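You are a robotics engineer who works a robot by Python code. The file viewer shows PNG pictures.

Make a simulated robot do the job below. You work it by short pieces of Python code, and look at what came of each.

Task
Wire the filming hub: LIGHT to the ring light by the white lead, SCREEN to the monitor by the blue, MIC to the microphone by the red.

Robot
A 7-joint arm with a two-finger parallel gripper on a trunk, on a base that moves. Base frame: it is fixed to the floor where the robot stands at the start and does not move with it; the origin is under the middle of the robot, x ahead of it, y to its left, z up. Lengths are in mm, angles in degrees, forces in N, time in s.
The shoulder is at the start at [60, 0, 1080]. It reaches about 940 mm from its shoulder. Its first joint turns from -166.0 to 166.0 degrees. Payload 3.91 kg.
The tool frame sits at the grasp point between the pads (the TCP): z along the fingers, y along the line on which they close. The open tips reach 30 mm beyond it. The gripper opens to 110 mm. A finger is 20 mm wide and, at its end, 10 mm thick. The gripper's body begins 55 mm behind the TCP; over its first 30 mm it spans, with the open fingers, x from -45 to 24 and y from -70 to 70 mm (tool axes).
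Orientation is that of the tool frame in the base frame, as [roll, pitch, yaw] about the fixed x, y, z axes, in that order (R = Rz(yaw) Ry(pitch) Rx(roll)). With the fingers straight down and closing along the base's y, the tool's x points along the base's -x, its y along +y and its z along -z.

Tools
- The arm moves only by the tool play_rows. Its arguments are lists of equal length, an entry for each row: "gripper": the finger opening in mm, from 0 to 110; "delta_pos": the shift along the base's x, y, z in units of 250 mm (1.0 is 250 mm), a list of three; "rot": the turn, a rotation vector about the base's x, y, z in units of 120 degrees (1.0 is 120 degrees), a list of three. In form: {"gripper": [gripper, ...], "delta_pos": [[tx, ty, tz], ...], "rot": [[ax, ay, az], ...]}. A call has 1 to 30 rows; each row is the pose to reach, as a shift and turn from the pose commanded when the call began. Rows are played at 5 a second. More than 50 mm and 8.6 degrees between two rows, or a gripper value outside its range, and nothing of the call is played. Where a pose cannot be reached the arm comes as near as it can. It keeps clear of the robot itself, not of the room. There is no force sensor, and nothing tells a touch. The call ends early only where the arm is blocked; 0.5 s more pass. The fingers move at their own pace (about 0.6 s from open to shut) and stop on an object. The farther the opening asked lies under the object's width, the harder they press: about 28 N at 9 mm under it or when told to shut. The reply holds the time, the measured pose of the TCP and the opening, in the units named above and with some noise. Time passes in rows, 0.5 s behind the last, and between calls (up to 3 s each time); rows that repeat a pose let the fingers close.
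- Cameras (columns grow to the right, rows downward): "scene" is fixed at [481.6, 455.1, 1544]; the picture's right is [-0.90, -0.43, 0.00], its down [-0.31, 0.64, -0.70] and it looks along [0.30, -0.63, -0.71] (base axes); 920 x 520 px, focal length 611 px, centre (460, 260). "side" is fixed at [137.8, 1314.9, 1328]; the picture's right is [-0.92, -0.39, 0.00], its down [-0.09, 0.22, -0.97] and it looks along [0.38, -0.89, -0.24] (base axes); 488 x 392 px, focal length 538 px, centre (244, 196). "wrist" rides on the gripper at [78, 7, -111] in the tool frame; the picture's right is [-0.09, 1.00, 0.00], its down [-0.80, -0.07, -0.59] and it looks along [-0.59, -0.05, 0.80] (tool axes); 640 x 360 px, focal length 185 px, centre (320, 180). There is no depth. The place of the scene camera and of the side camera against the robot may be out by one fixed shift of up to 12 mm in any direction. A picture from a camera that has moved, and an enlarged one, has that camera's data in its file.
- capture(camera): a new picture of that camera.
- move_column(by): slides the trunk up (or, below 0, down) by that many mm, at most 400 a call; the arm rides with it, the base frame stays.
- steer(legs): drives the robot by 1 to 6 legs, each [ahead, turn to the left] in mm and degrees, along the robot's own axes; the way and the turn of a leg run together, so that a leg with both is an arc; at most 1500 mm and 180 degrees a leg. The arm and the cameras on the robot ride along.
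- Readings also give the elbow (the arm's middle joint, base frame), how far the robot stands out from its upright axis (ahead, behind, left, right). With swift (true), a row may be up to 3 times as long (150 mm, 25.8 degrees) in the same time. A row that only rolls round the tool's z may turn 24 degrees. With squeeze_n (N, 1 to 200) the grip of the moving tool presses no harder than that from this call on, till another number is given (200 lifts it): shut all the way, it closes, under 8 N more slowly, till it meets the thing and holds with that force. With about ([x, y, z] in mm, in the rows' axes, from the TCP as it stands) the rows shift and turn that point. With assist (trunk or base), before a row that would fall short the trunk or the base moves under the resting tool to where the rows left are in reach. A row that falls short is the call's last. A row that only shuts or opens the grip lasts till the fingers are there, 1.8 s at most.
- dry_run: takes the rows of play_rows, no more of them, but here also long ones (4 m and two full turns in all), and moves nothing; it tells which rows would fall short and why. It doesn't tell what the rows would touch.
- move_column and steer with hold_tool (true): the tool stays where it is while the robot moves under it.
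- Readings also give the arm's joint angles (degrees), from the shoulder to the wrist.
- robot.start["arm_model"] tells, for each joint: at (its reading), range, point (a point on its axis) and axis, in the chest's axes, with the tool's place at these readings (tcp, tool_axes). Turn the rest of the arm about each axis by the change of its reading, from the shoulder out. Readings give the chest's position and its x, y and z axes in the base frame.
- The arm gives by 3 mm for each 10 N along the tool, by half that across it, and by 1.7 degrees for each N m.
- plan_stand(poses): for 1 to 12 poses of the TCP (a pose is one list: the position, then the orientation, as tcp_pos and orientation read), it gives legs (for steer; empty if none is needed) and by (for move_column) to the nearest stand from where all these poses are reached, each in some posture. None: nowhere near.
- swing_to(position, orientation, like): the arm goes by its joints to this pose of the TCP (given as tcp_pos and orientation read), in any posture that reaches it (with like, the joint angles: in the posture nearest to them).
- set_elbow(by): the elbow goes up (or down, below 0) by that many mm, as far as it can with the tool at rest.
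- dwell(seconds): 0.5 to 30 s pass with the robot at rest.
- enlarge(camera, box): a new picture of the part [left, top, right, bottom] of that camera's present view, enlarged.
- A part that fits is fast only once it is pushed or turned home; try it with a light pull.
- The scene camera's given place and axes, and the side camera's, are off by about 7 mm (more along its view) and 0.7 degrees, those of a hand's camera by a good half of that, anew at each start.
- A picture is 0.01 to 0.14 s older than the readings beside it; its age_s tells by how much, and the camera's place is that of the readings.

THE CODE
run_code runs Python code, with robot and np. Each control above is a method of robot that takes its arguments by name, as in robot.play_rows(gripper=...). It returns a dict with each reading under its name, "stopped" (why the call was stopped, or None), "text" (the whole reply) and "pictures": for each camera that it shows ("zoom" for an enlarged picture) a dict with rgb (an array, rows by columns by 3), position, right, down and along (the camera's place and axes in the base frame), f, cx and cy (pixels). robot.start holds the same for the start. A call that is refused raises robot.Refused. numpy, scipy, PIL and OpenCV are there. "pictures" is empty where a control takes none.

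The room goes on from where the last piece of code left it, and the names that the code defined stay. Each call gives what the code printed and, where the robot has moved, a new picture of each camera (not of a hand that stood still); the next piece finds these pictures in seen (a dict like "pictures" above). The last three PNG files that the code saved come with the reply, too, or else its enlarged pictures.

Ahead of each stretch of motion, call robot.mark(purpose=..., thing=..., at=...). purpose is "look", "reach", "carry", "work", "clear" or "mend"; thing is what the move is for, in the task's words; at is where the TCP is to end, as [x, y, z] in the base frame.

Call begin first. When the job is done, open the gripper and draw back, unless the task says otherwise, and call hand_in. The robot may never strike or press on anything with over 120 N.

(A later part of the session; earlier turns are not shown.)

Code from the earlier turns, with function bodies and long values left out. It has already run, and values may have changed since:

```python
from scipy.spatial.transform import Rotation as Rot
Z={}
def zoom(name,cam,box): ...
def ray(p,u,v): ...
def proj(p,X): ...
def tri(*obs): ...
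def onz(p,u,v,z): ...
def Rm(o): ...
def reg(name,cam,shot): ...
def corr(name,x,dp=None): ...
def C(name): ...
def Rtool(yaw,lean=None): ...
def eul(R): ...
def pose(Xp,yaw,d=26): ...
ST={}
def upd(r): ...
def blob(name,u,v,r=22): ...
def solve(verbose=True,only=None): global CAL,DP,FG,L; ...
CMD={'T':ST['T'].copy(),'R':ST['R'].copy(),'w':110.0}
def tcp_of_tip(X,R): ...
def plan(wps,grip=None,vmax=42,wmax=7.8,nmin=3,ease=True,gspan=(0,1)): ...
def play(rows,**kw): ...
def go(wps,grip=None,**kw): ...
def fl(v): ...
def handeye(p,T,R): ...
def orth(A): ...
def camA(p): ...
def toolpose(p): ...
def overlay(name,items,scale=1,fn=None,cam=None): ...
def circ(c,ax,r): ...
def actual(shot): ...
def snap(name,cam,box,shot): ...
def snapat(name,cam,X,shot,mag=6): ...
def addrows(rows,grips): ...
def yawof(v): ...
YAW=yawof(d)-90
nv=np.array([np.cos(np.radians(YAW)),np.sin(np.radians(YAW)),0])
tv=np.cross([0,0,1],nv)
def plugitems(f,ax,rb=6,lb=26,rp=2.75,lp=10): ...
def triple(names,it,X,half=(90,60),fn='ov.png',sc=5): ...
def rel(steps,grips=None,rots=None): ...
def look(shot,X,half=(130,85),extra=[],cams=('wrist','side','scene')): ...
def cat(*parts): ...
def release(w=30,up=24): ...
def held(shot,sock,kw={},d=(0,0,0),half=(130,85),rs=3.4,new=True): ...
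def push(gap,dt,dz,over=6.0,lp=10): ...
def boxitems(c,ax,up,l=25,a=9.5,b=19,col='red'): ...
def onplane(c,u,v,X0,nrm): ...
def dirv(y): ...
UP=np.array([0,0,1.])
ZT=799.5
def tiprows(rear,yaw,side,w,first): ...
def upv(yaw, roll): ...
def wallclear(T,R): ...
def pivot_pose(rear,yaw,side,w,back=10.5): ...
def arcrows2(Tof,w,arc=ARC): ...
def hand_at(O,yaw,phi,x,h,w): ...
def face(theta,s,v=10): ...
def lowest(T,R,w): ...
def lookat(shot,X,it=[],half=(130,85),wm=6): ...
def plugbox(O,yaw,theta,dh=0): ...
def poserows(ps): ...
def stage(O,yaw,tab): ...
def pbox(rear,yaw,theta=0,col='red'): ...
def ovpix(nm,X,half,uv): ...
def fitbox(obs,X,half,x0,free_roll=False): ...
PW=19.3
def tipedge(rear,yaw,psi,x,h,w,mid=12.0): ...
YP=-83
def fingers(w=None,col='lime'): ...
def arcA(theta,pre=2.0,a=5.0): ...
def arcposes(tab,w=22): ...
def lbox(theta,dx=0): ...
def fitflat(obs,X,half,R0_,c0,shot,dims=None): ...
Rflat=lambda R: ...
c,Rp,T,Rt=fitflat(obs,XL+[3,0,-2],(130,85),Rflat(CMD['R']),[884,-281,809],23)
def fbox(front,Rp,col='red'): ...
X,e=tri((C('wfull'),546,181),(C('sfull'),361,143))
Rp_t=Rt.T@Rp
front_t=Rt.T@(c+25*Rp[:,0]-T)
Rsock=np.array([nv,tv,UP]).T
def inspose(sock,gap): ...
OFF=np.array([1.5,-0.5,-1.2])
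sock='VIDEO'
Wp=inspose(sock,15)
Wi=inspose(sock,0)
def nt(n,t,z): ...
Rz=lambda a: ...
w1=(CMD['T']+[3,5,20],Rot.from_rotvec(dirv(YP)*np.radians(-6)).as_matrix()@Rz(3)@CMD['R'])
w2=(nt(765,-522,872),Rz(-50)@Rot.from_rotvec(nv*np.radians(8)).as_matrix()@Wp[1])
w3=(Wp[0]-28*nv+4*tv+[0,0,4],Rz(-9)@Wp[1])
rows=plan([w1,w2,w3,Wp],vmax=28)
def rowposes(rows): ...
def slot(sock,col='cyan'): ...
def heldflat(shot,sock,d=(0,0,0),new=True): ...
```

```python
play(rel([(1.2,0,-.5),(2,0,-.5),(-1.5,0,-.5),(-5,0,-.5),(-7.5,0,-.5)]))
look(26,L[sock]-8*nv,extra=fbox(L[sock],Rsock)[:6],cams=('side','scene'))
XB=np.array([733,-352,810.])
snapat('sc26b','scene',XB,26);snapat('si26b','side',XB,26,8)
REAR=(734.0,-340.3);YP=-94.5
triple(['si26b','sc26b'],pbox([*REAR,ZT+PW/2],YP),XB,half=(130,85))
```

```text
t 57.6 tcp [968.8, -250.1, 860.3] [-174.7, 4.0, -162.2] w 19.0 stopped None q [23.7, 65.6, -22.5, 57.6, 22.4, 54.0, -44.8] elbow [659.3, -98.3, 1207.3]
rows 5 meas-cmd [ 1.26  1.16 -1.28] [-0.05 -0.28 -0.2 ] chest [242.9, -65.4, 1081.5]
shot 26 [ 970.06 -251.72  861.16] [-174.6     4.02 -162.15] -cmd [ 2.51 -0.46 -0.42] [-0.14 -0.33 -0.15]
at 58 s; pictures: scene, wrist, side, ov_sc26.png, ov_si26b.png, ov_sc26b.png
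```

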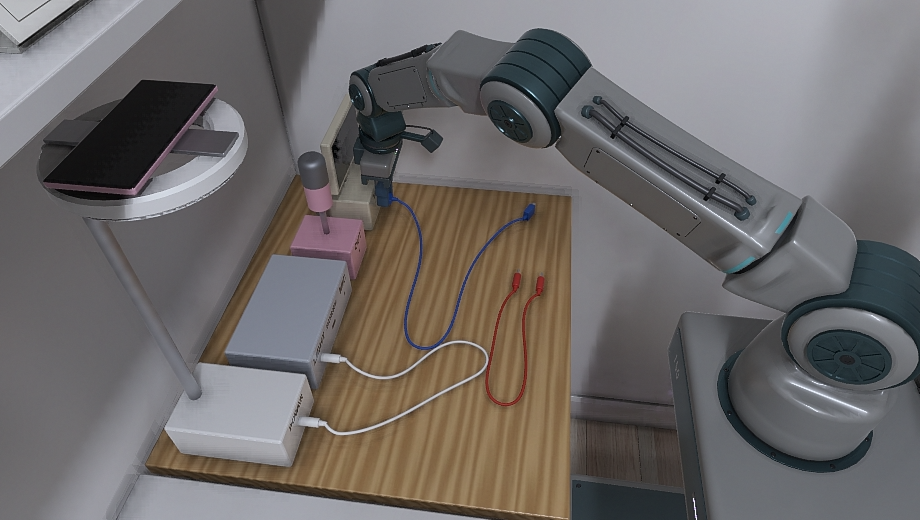

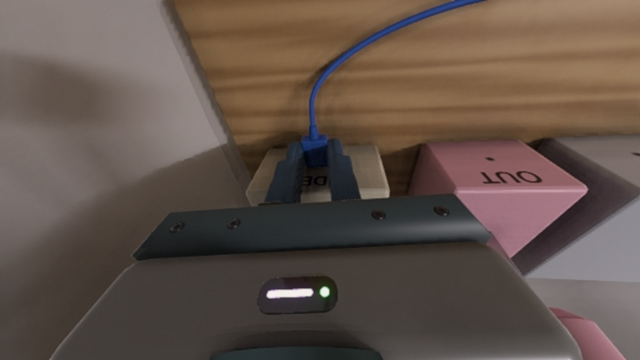

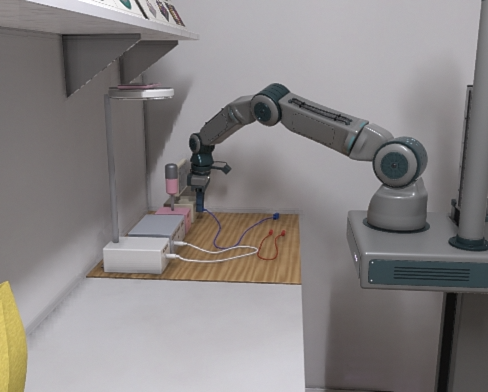

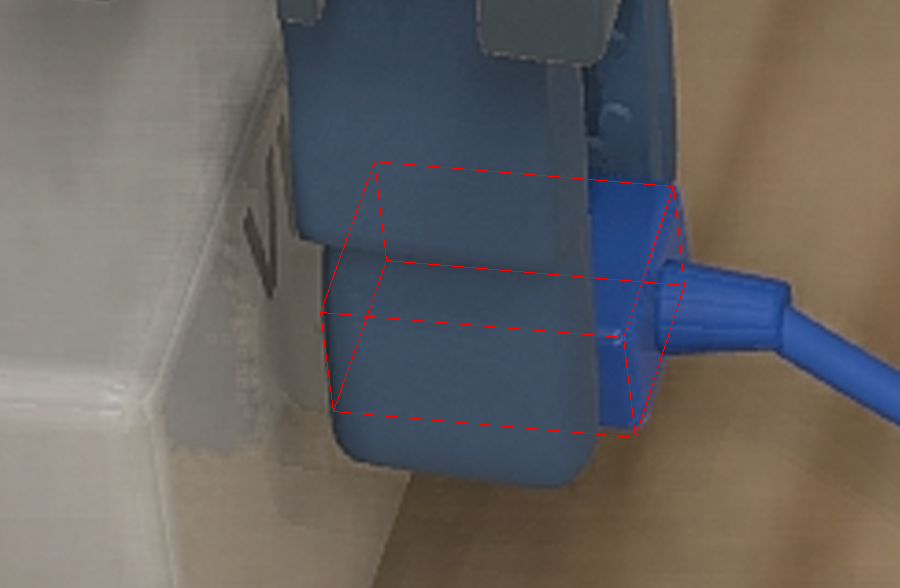

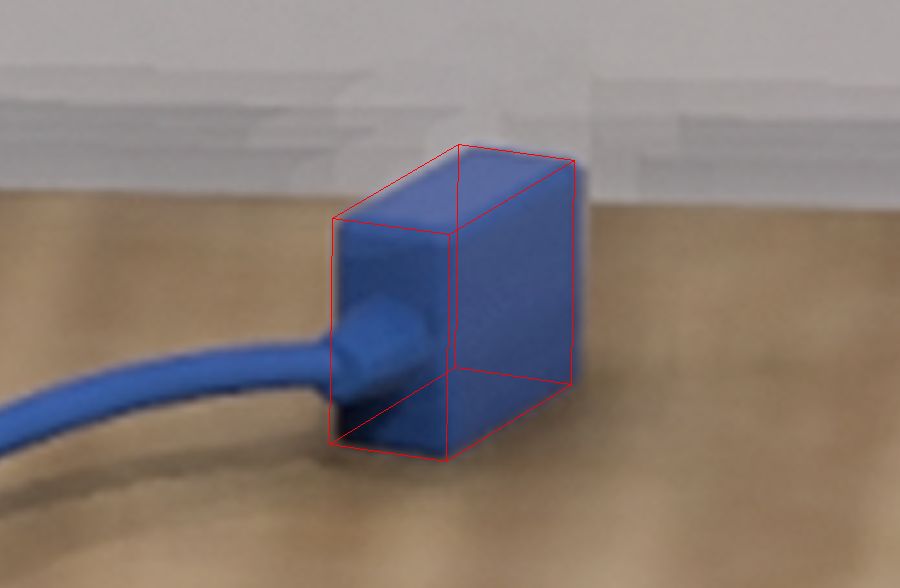

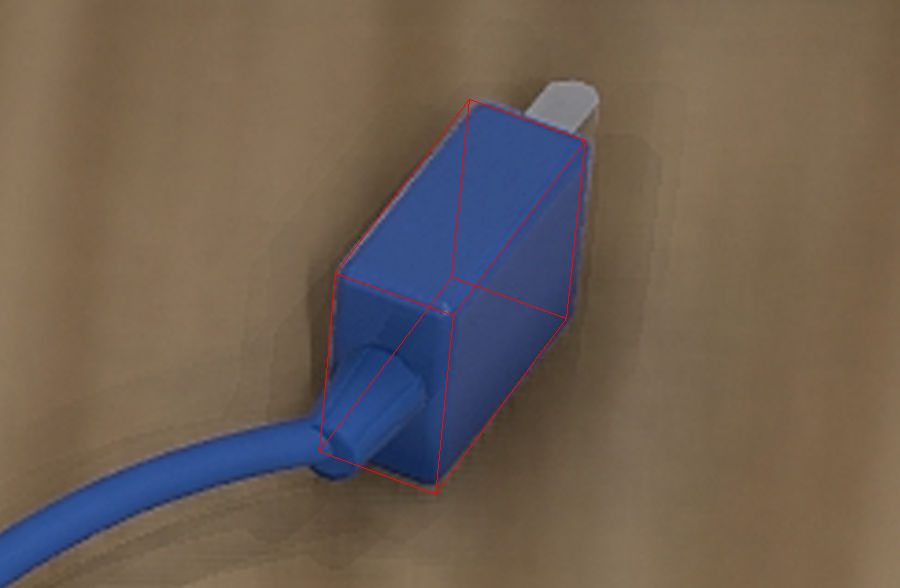

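```python
THING='blue lead, first plug'
release(w=32,up=20)
OFF=np.array([1.9,-0.3,-0.9]);REAR=(733.8,-340.5);YP=-96
Ws=tipedge(REAR,YP,25,-5,PW+4,22);We=tipedge(REAR,YP,23,*arcA(56,2.8),22)
Rr=lambda yaw,psi:Rot.from_rotvec(dirv(yaw)*np.radians(psi)).as_matrix()@Rtool(yaw,0)
rows=plan([(CMD['T']-45*nv+8*tv+[0,0,8],Rr(YAW-12,-3)),(nt(690,-525,885),Rr(-55,10)),(Ws[0]+[2,6,16],Rr(YP+3,23)),Ws],grip=22,vmax=35,gspan=(.3,.32))
print([round(wallclear(*p)) for p in rowposes(rows)],wallclear(We[0]+OFF,We[1]));print(robot.dry_run(**rows)['text'])
THING='blue lead, second plug'
robot.mark(purpose='reach',thing=THING,at=fl(Ws[0]+OFF))
play(rows)
XL=np.array([733,-350,812.])
lookat(27,XL,pbox([*REAR,ZT+PW/2],YP)+fingers(ST['w']))
```

```text
t 58.9 tcp [965.0, -249.0, 880.6] [-174.7, 4.0, -162.2] w 32.0 stopped None q [23.3, 63.2, -22.6, 59.3, 21.9, 54.8, -44.9] elbow [653.5, -96.9, 1222.8]
rows 3 meas-cmd [-0.75  0.95 -0.86] [-0.05 -0.28 -0.2 ] chest [242.8, -65.2, 1081.5]
[28, 30, 30, 31, 32, 34, 36, 40, 45, 48, 49, 52, 52, 49, 44, 41, 38] 30.5709175163611
every row is in reach
t 62.8 tcp [707.4, -350.3, 845.2] [155.0, -0.1, 84.0] w 22.0 stopped None q [44.4, 42.2, -18.9, 118.6, 93.8, 25.8, -31.6] elbow [547.9, -182.1, 1336.1]
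rows 17 meas-cmd [-0.97 -0.51 -1.04] [ 0.1  -0.01  0.  ] chest [244.0, -63.9, 1080.1]
shot 27 [ 708.79 -350.26  845.14] [155.    -0.06  83.95] -cmd [ 0.42 -0.47 -1.1 ] [ 0.06 -0.01 -0.05]
at 63 s; pictures: scene, wrist, side, ov_w27.png, ov_si27.png, ov_sc27.png
```

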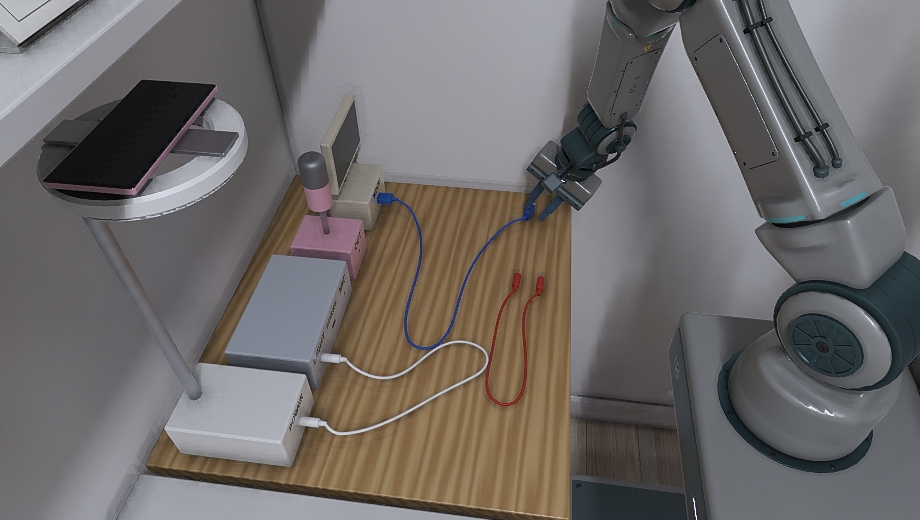

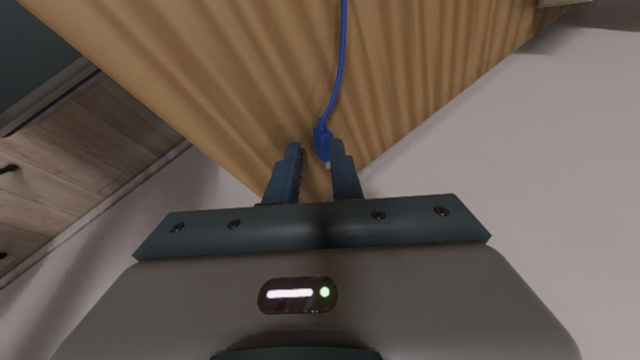

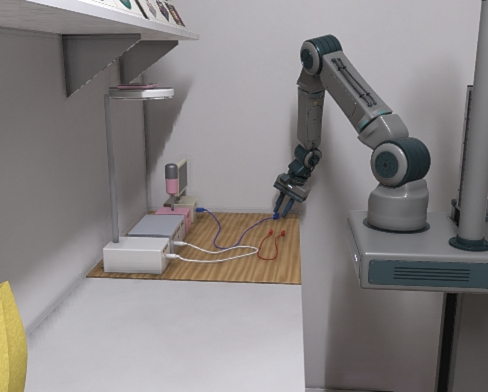

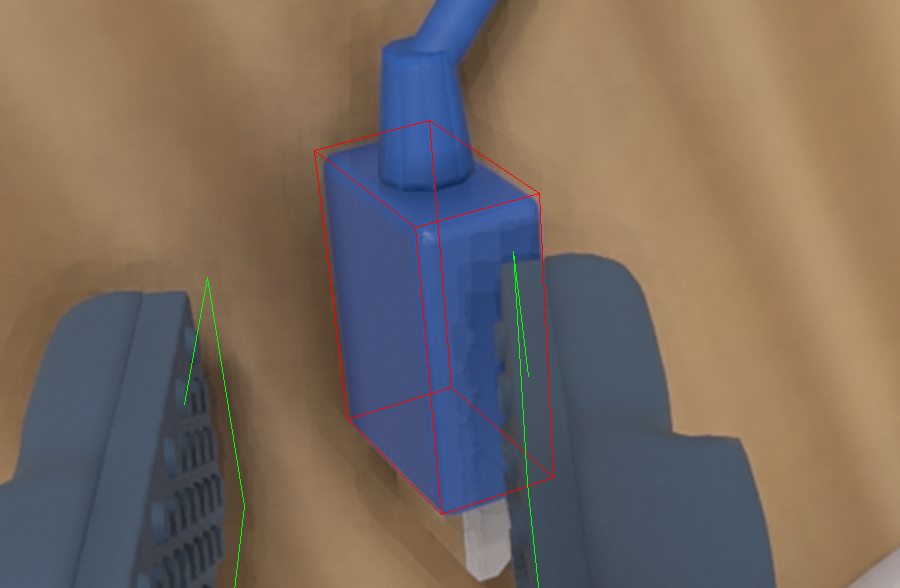

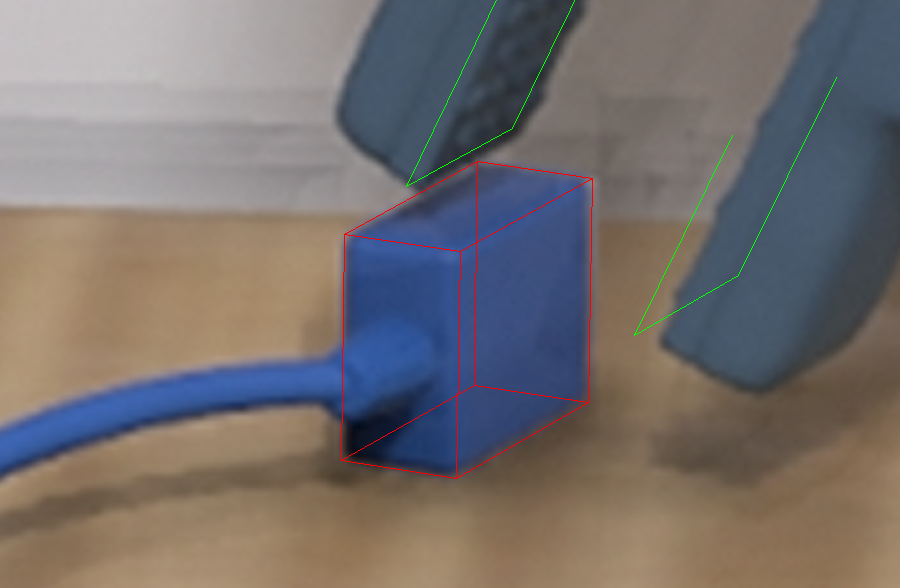

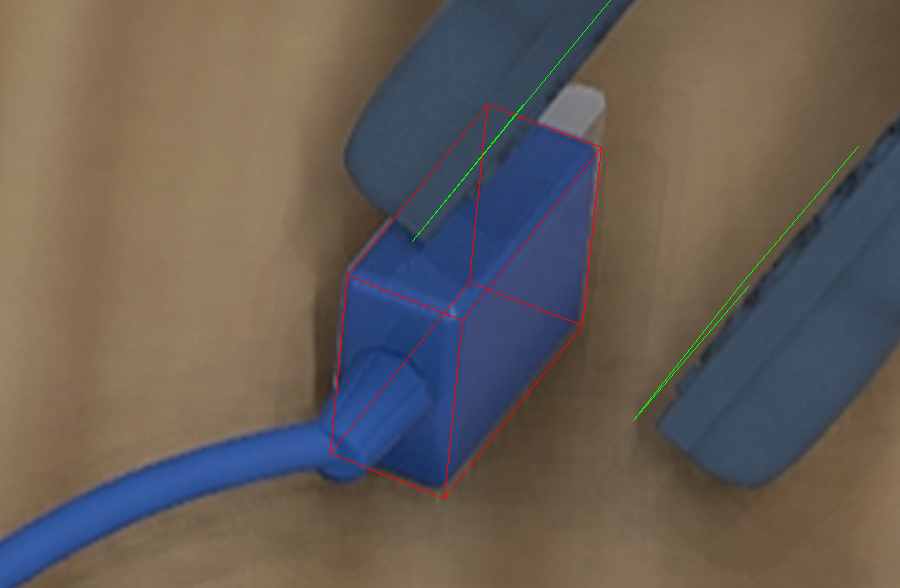

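```python
OFF=np.array([0.2,-0.4,-0.9]);REAR=(734.0,-340.7)
robot.mark(purpose='work',thing='blue lead, roll the second plug flat',at=fl(We[0]+OFF))
play(arcposes([(0,-1.2,25),(0,1.8,25),(8,2,25),(18,2,25),(28,2,25),(37,2,25),(45,2.3,25),(51,2.6,24),(56,2.8,23)]))
XL=np.array([741,-352,808.])
lookat(28,XL,lbox(56))
```

```text
0 7.0 | 0 4.0 | 8 4.3 | 18 4.5 | 28 4.1 | 37 3.3 | 45 2.0 | 51 1.4 | 56 0.9 | 
t 64.9 tcp [727.3, -350.3, 835.5] [156.9, 0.1, 83.8] w 22.0 stopped None q [42.5, 44.6, -19.1, 114.7, 87.9, 24.7, -23.2] elbow [558.9, -181.0, 1327.0]
rows 9 meas-cmd [ 0.44  1.34 -1.59] [-0.11 -0.09 -0.2 ] chest [244.0, -64.0, 1080.1]
shot 28 [ 727.76 -350.68  835.79] [156.88   0.12  83.82] -cmd [ 0.89  0.95 -1.3 ] [-0.13 -0.1  -0.18]
at 65 s; pictures: scene, wrist, side, ov_w28.png, ov_si28.png, ov_sc28.png
```

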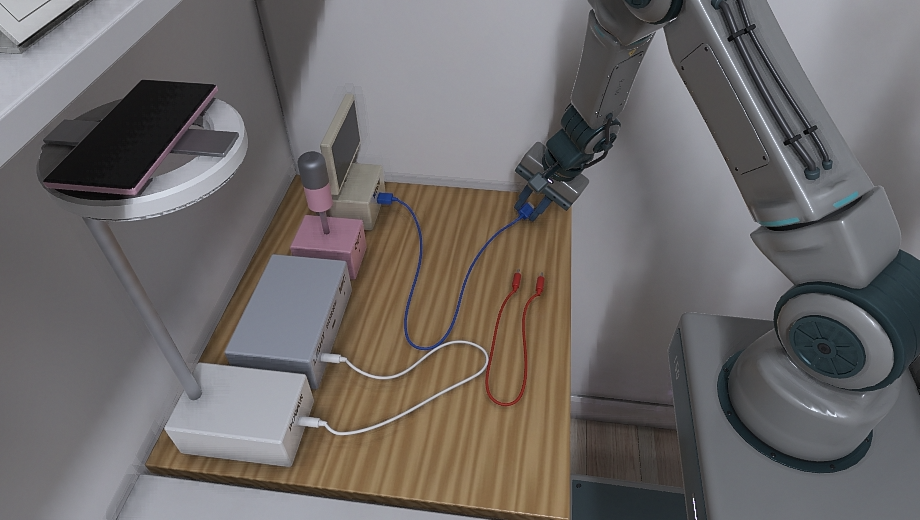

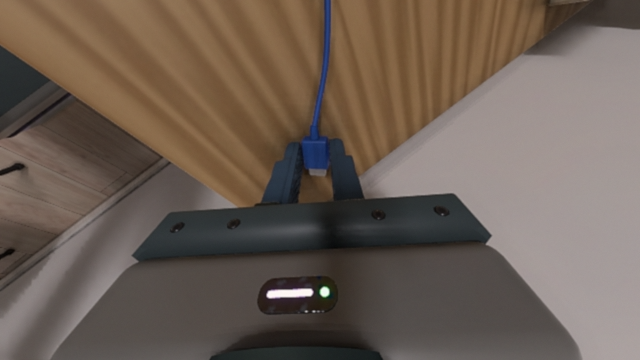

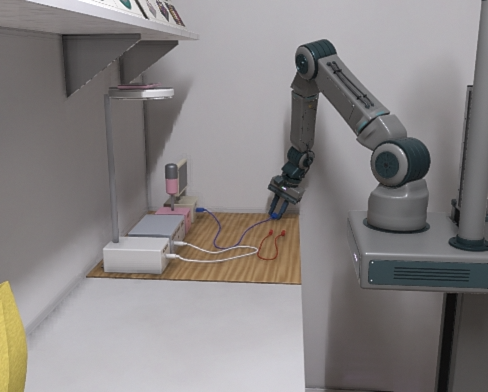

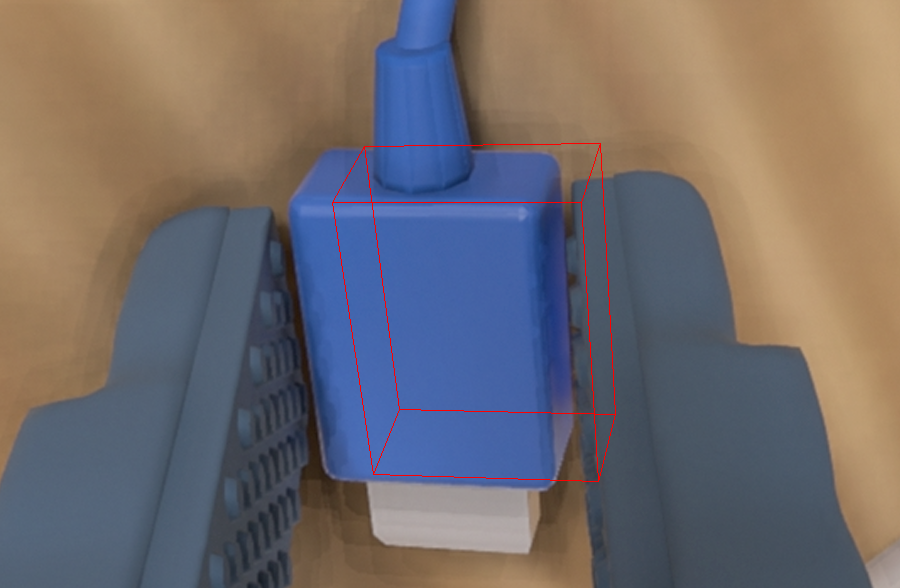

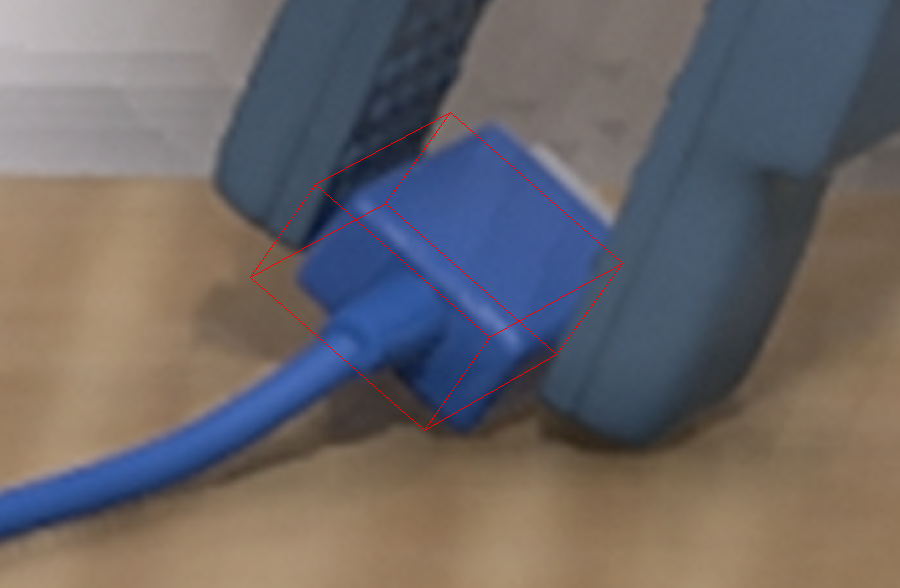

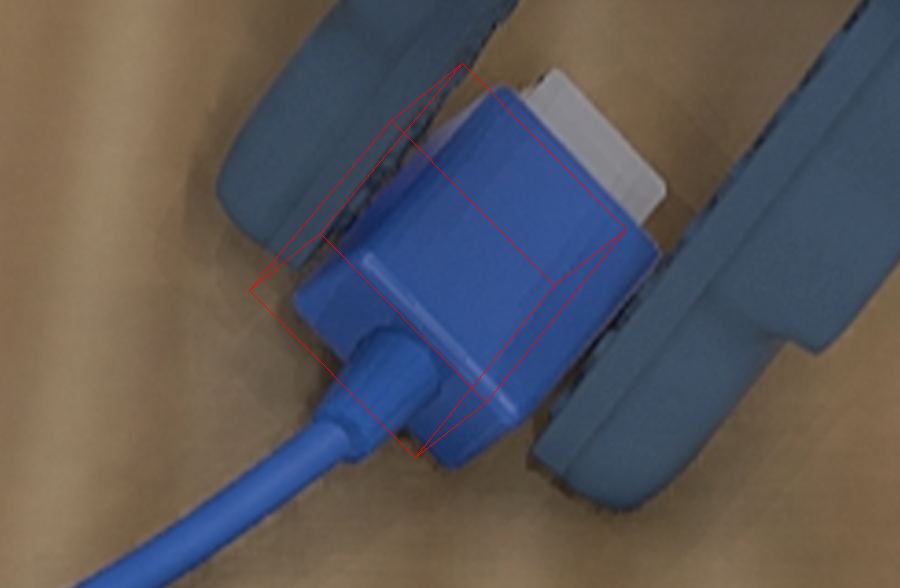

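```python
robot.mark(purpose='reach',thing='blue lead, second plug',at=fl(CMD['T']+OFF))
play(rel([(0,0,0)],grips=[0]))
lookat(29,XL,[])
```

```text
t 65.7 tcp [727.3, -350.5, 835.5] [156.8, 0.1, 83.8] w 19.9 stopped None q [42.6, 44.6, -19.1, 114.6, 87.9, 24.7, -23.3] elbow [558.9, -181.0, 1327.0]
rows 1 meas-cmd [ 0.44  1.14 -1.59] [-0.12 -0.19 -0.2 ] chest [243.9, -64.0, 1080.1]
shot 29 [ 727.78 -350.89  835.7 ] [156.87   0.12  83.81] -cmd [ 0.91  0.75 -1.39] [-0.13 -0.12 -0.19]
at 66 s; pictures: scene, wrist, side, ov_w29.png, ov_si29.png, ov_sc29.png
```

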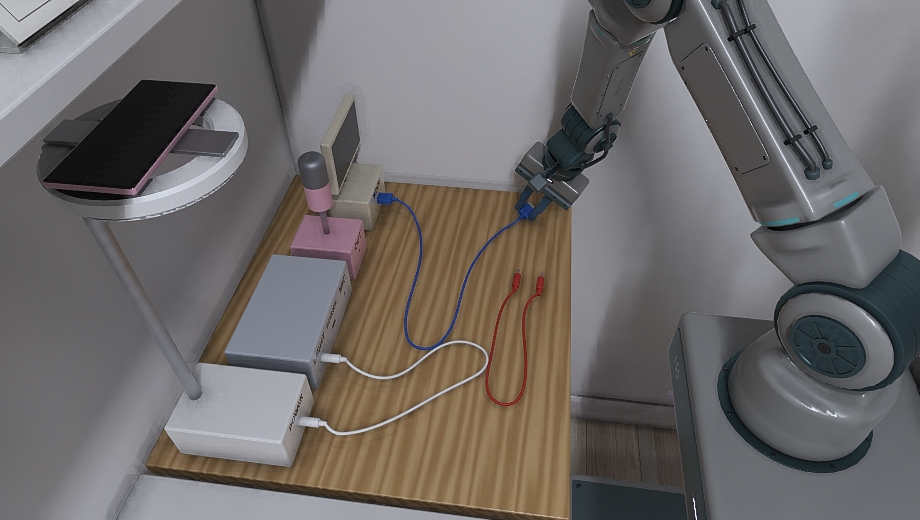

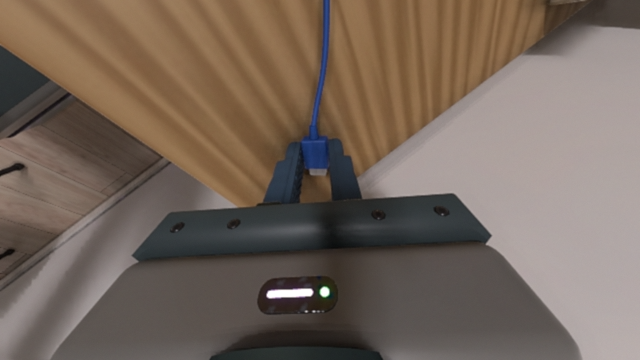

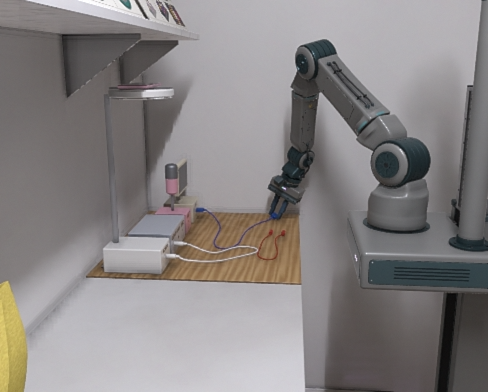

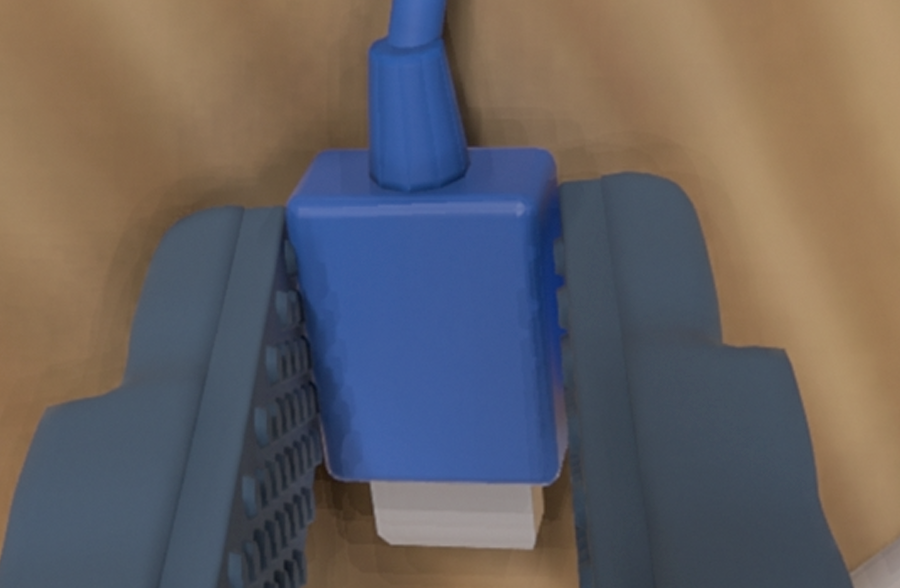

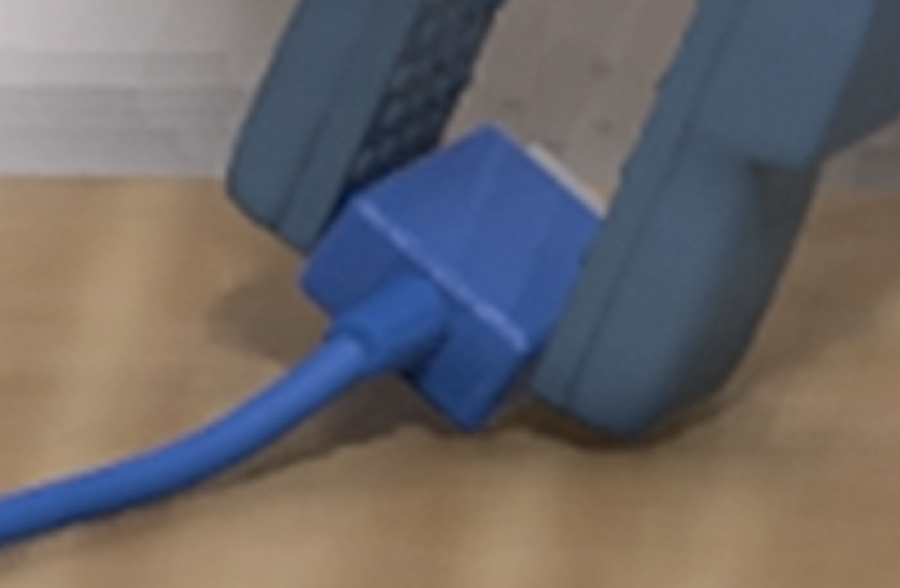

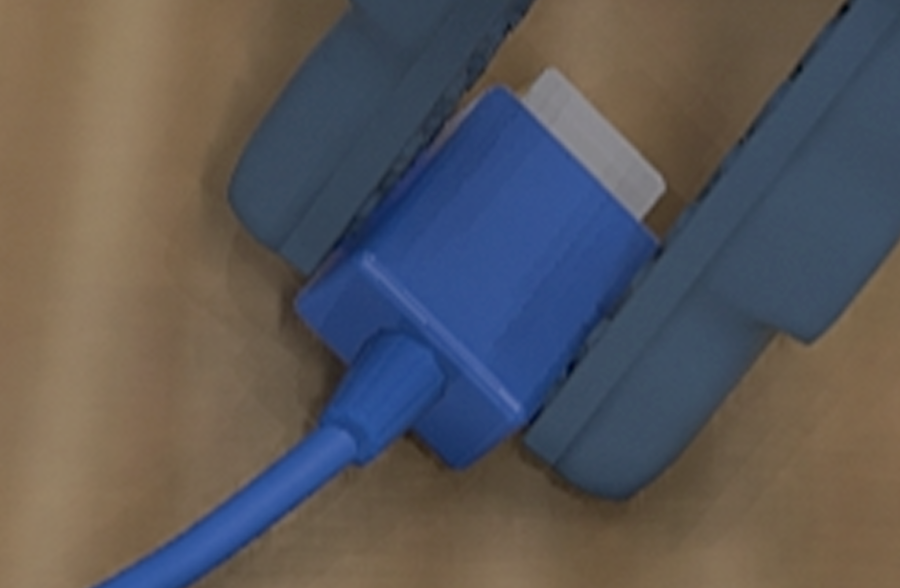

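```python
obs=[('w29',(0,-1,1),(290,209)),('w29',(0,1,1),(527,209)),('w29',(1,-1,1),(333,480)),('w29',(1,1,1),(553,484)),('w29',(0,-1,-1),(320,151)),('w29',(0,1,-1),(552,150)),
     ('si29',(0,1,1),(358,200)),('si29',(0,-1,1),(526,347)),('si29',(0,1,-1),(301,283)),('si29',(0,-1,-1),(470,431)),('si29',(1,1,1),(490,125)),
     ('sc29',(0,1,1),(364,254)),('sc29',(0,-1,1),(522,416)),('sc29',(0,1,-1),(297,305)),('sc29',(0,-1,-1),(458,469)),('sc29',(1,1,1),(500,86)),('sc29',(1,-1,1),(659,241))]
c,Rp,T,Rt=fitflat(obs,XL,(130,85),Rflat(CMD['R']),[740,-341,809],29)
print('rel roll,pitch,yaw',Rot.from_matrix(Rflat(Rt).T@Rp).as_euler('xyz',degrees=True),'rear in tool',Rt.T@(c-T),'front',Rt.T@(c+25*Rp[:,0]-T))
Rp_t=Rt.T@Rp;front_t=Rt.T@(c+25*Rp[:,0]-T);print(T-CMD['T'])
```

```text
fit [ 740.57 -341.36  809.1    -1.32  -10.98    0.26   -0.26    1.01    0.5    25.29   19.29   10.5 ] maxres 1.4214259341401005 sd [0.13 0.31 0.25 0.62 0.52 0.34]
rel roll,pitch,yaw [10.92  0.1   0.43] rear in tool [11.89  0.17 28.42] front [-13.11   0.36  28.46]
[ 1.18 -0.26 -1.9 ]
at 66 s; pictures: none, as the robot has not moved
```

```python
OFF=np.array([1.2,-0.2,-1.3])
sock='SCREEN';Wp=inspose(sock,16);Wi=inspose(sock,0)
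rows=plan([(CMD['T']+[8,8,22],Rr(-92,17)),(nt(700,-485,882),Rr(-35,0)),(nt(770,-365,884),Rr(12,-8)),(Wp[0]-24*nv-10*tv+[0,0,8],Rz(1)@Wp[1]),Wp],vmax=34)
print([round(wallclear(*p)) for p in rowposes(rows)]);print(robot.dry_run(**rows)['text'])
robot.mark(purpose='carry',thing='blue lead, second plug to SCREEN',at=fl(Wi[0]+OFF))
play(rows)
heldflat(30,sock)
```

```text
[31, 33, 37, 42, 49, 54, 59, 67, 73, 79, 88, 98, 112, 129, 149, 172, 196, 224, 257, 290, 315, 323, 324]
every row is in reach
t 71.0 tcp [866.3, 24.3, 859.4] [-169.1, 0.1, -162.5] w 19.9 stopped None q [-11.9, 52.0, -27.4, 91.4, 16.4, 40.0, -18.0] elbow [588.8, 94.5, 1287.5]
rows 23 meas-cmd [ 1.09  1.9  -0.33] [-0.01  0.08 -0.06] chest [243.9, -63.8, 1080.2]
shot 30 [867.4   23.43 859.38] [-169.18    0.15 -162.5 ] -cmd [ 2.19  1.03 -0.35] [ 0.09  0.06 -0.06]
rel n,t,z [-14.7    0.9    0.93] rpy [ 0.1   0.03 -0.06]
at 71 s; pictures: scene, wrist, side, ov_w30.png, ov_si30.png, ov_sc30.png
```

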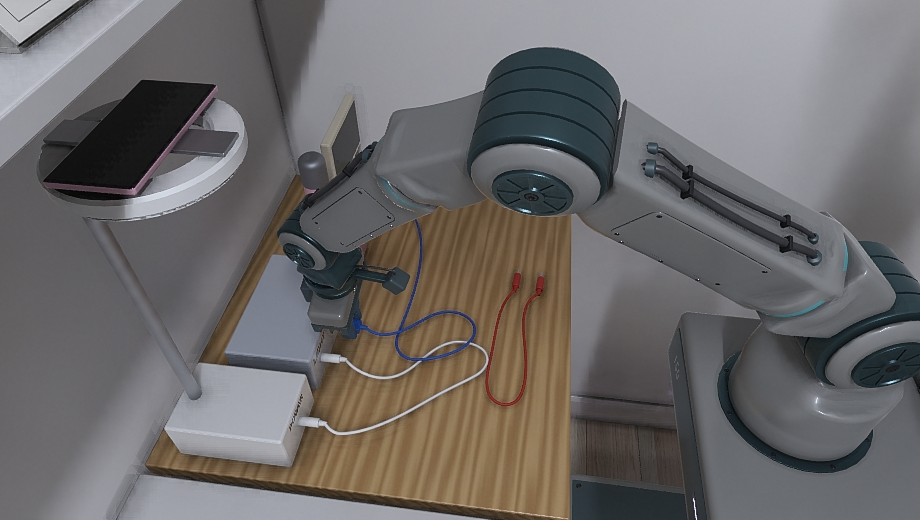

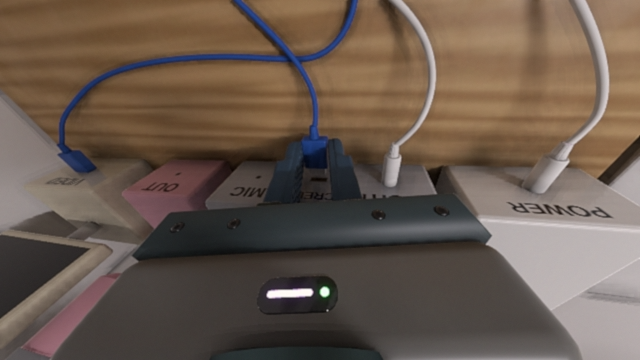

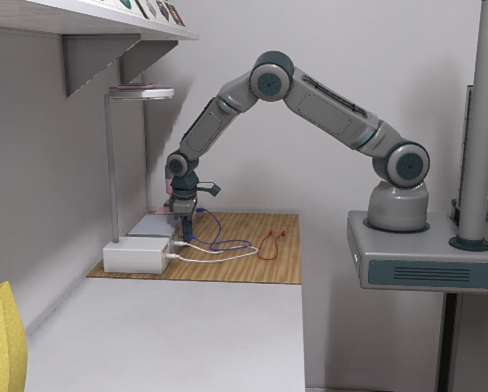

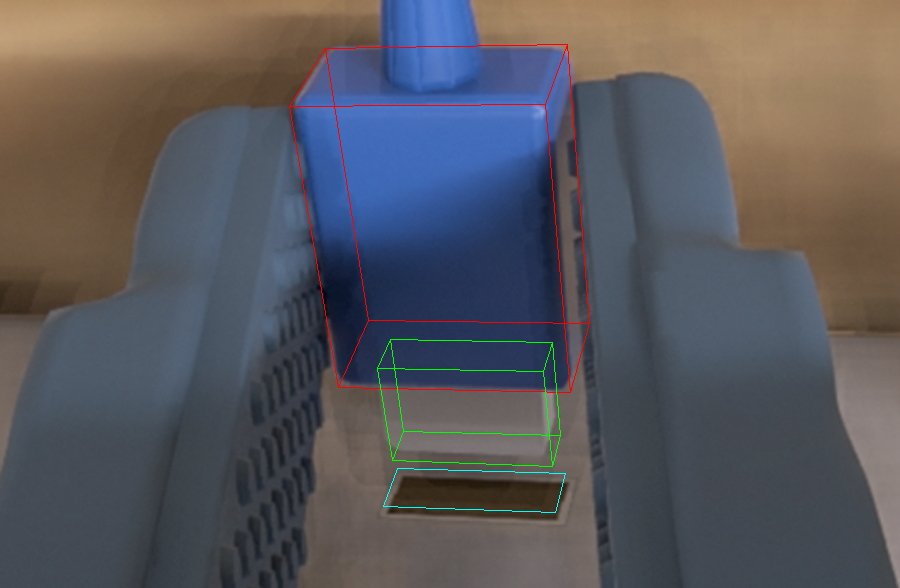

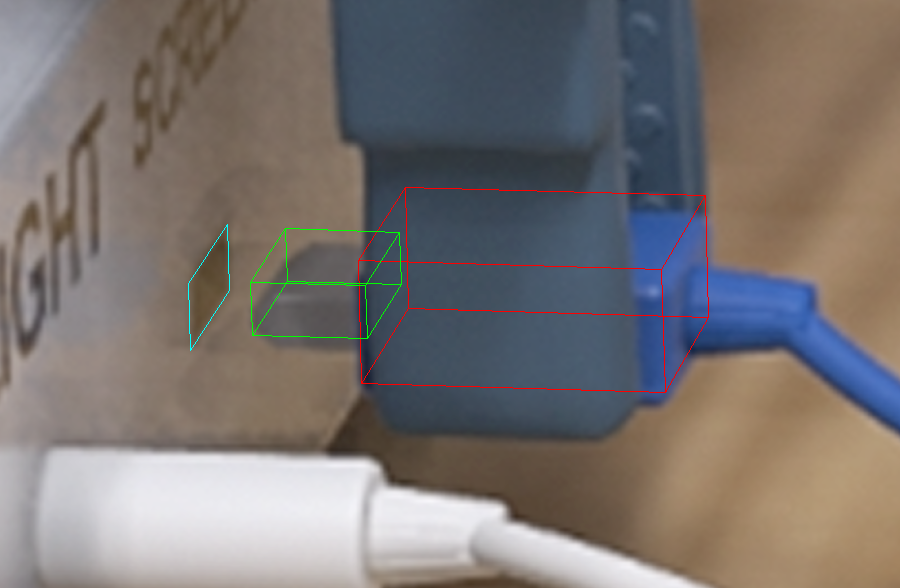

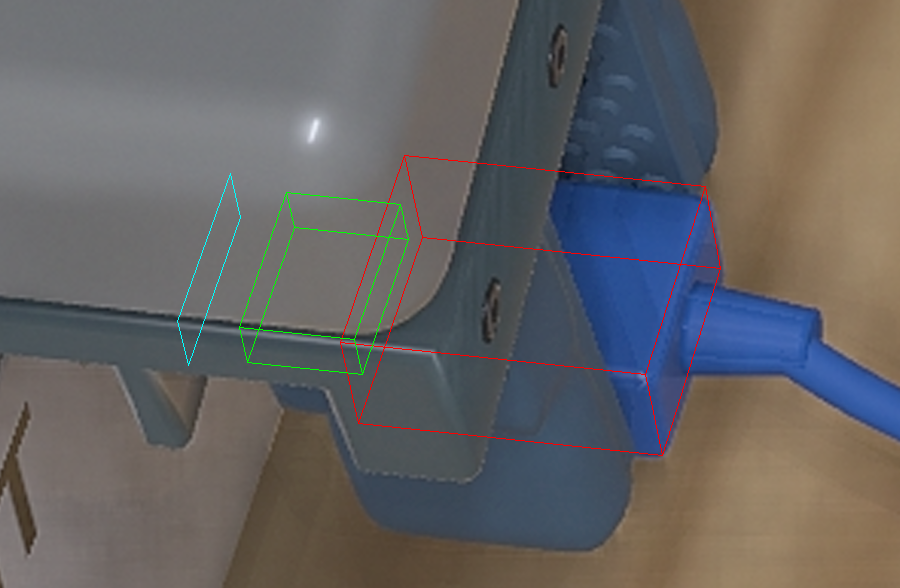

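```python
robot.mark(purpose='work',thing='blue lead, second plug into SCREEN',at=fl(Wi[0]+OFF))
push(14.9,-.3,.3,over=6.5,lp=9.5)
look(31,L[sock]-8*nv,extra=fbox(L[sock],Rsock)[:6])
```

```text
t 72.4 tcp [879.9, 27.2, 858.4] [-169.3, -0.8, -162.5] w 19.8 stopped None q [-11.1, 54.1, -27.3, 86.5, 16.1, 43.5, -17.3] elbow [596.2, 96.8, 1275.2]
rows 7 meas-cmd [-5.76 -1.52 -1.63] [-0.09  1.   -0.06] chest [241.4, -63.6, 1080.3]
shot 31 [880.05  26.54 860.05] [-169.27   -0.73 -162.68] -cmd [-5.61 -2.18  0.02] [-0.09  0.93 -0.24]
at 72 s; pictures: scene, wrist, side, ov_w31.png, ov_si31.png, ov_sc31.png
```

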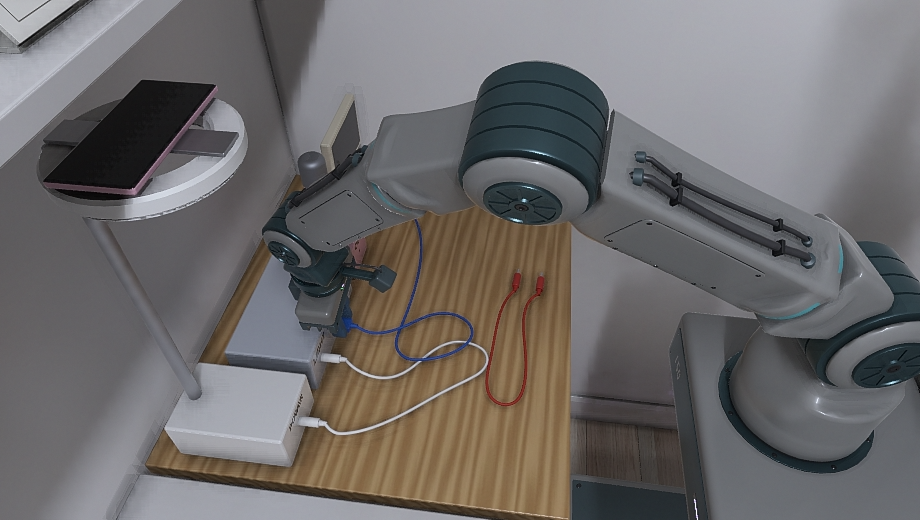

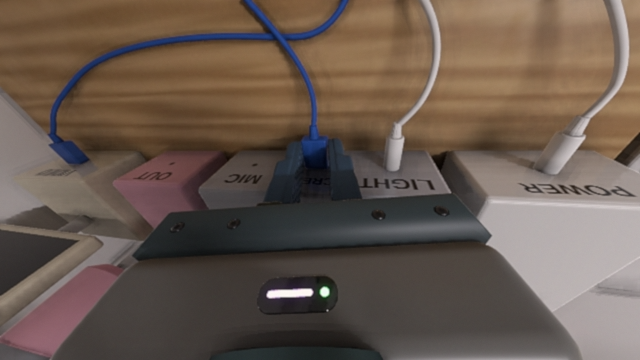

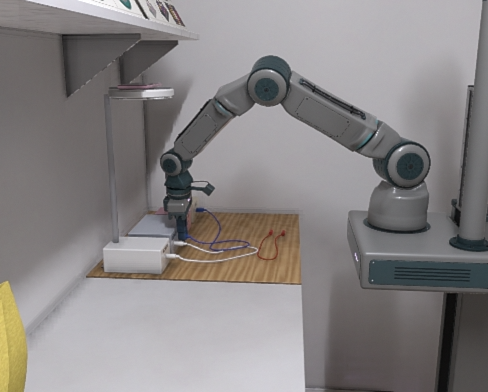

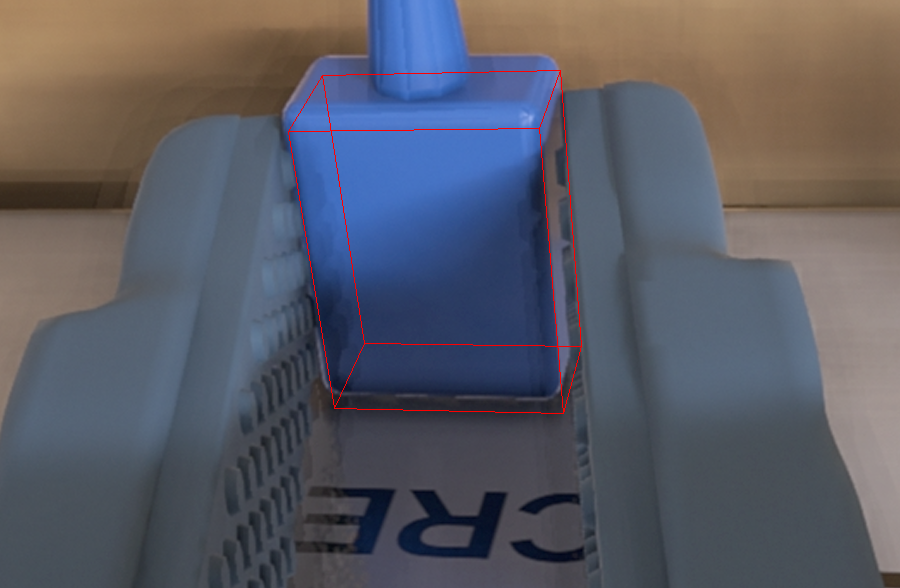

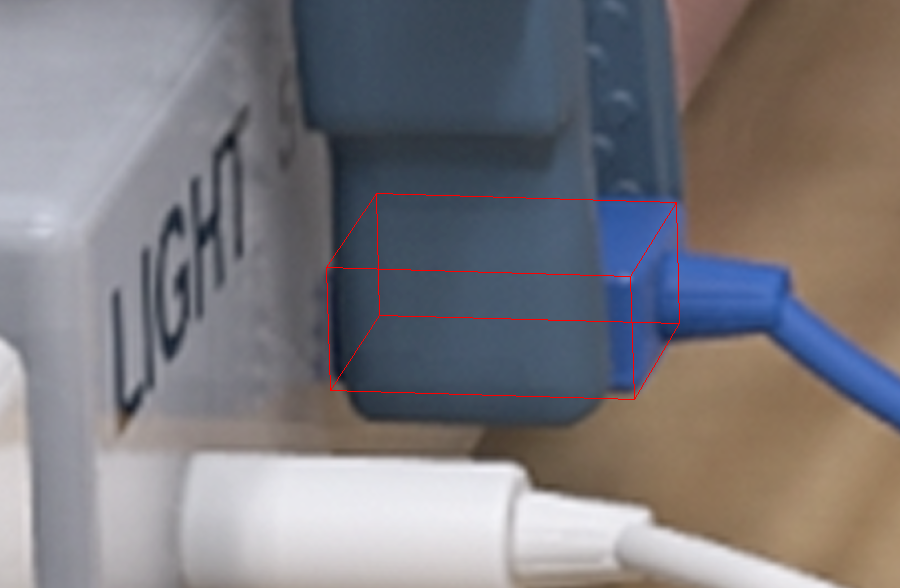

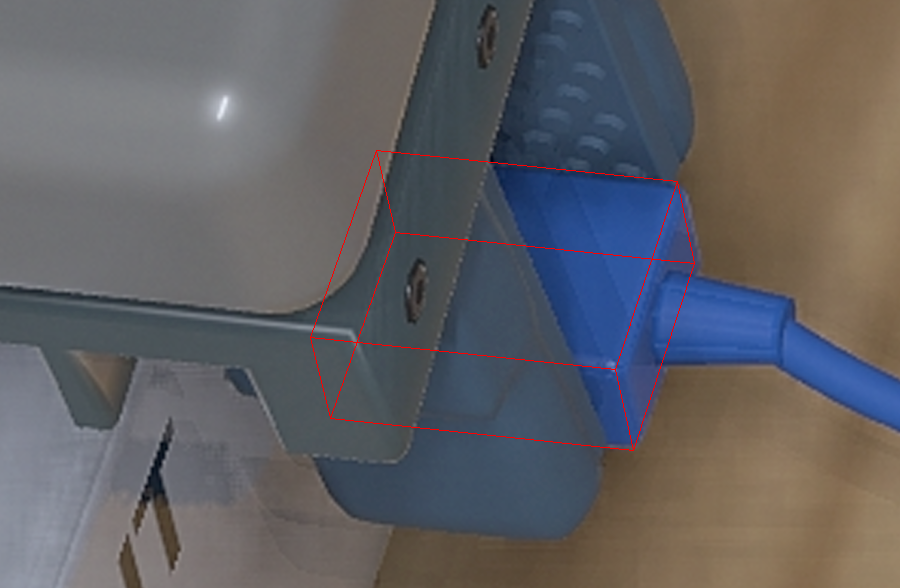

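```python
play(rel([(1.5,0,-.2),(-2,0,-.2),(-5.5,0,-.2),(-8.2,0,-.2)]))
look(32,L[sock]-8*nv,extra=fbox(L[sock],Rsock)[:6],cams=('side',))
XR=np.array([673,-200,805.5])
snapat('sc32b','scene',XR,32);snapat('si32b','side',XR,32,8)
it=[];RED={}
for k in('r1','r2'):
    print(L[k+'tip'],L[k+'back'])
c_=C('sc_r')
for k,tipuv,backuv in(('r1',(414,148),(389,278)),('r2',(551,169),(532,298))):
    a=onz(c_,*tipuv,805.4);b=onz(c_,*backuv,805.4);ax=(a-b)/np.linalg.norm(a-b);print(k,a,b,np.linalg.norm(a-b),yawof(ax))
    f=b+35*ax;RED[k]=(f,ax);it+=plugitems(f,ax,rb=6,lb=26,rp=1.75,lp=12)
triple(['si32b','sc32b'],it,XR,half=(170,115))
```

```text
t 73.4 tcp [879.5, 26.9, 858.1] [-169.1, 0.2, -162.4] w 19.8 stopped None q [-11.3, 53.3, -27.1, 88.2, 16.2, 41.5, -17.6] elbow [594.2, 96.2, 1280.9]
rows 4 meas-cmd [ 1.64  0.71 -1.73] [ 0.02 -0.01  0.04] chest [244.2, -64.6, 1079.8]
shot 32 [879.87  26.16 858.86] [-169.13    0.34 -162.35] -cmd [ 2.02 -0.02 -0.97] [ 0.09 -0.13  0.1 ]
[ 698.76 -218.5   802.21] [ 686.48 -169.26  804.49]
[ 661.88 -228.19  801.12] [ 649.54 -178.49  804.82]
r1 [ 697.85 -215.89  805.4 ] [ 686.19 -168.62  805.4 ] 48.68651389651743 -76.1380814929109
r2 [ 661.07 -224.51  805.4 ] [ 649.36 -178.23  805.4 ] 47.73776775407604 -75.8108928892467
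at 73 s; pictures: scene, wrist, side, ov_si32.png, ov_si32b.png, ov_sc32b.png
```

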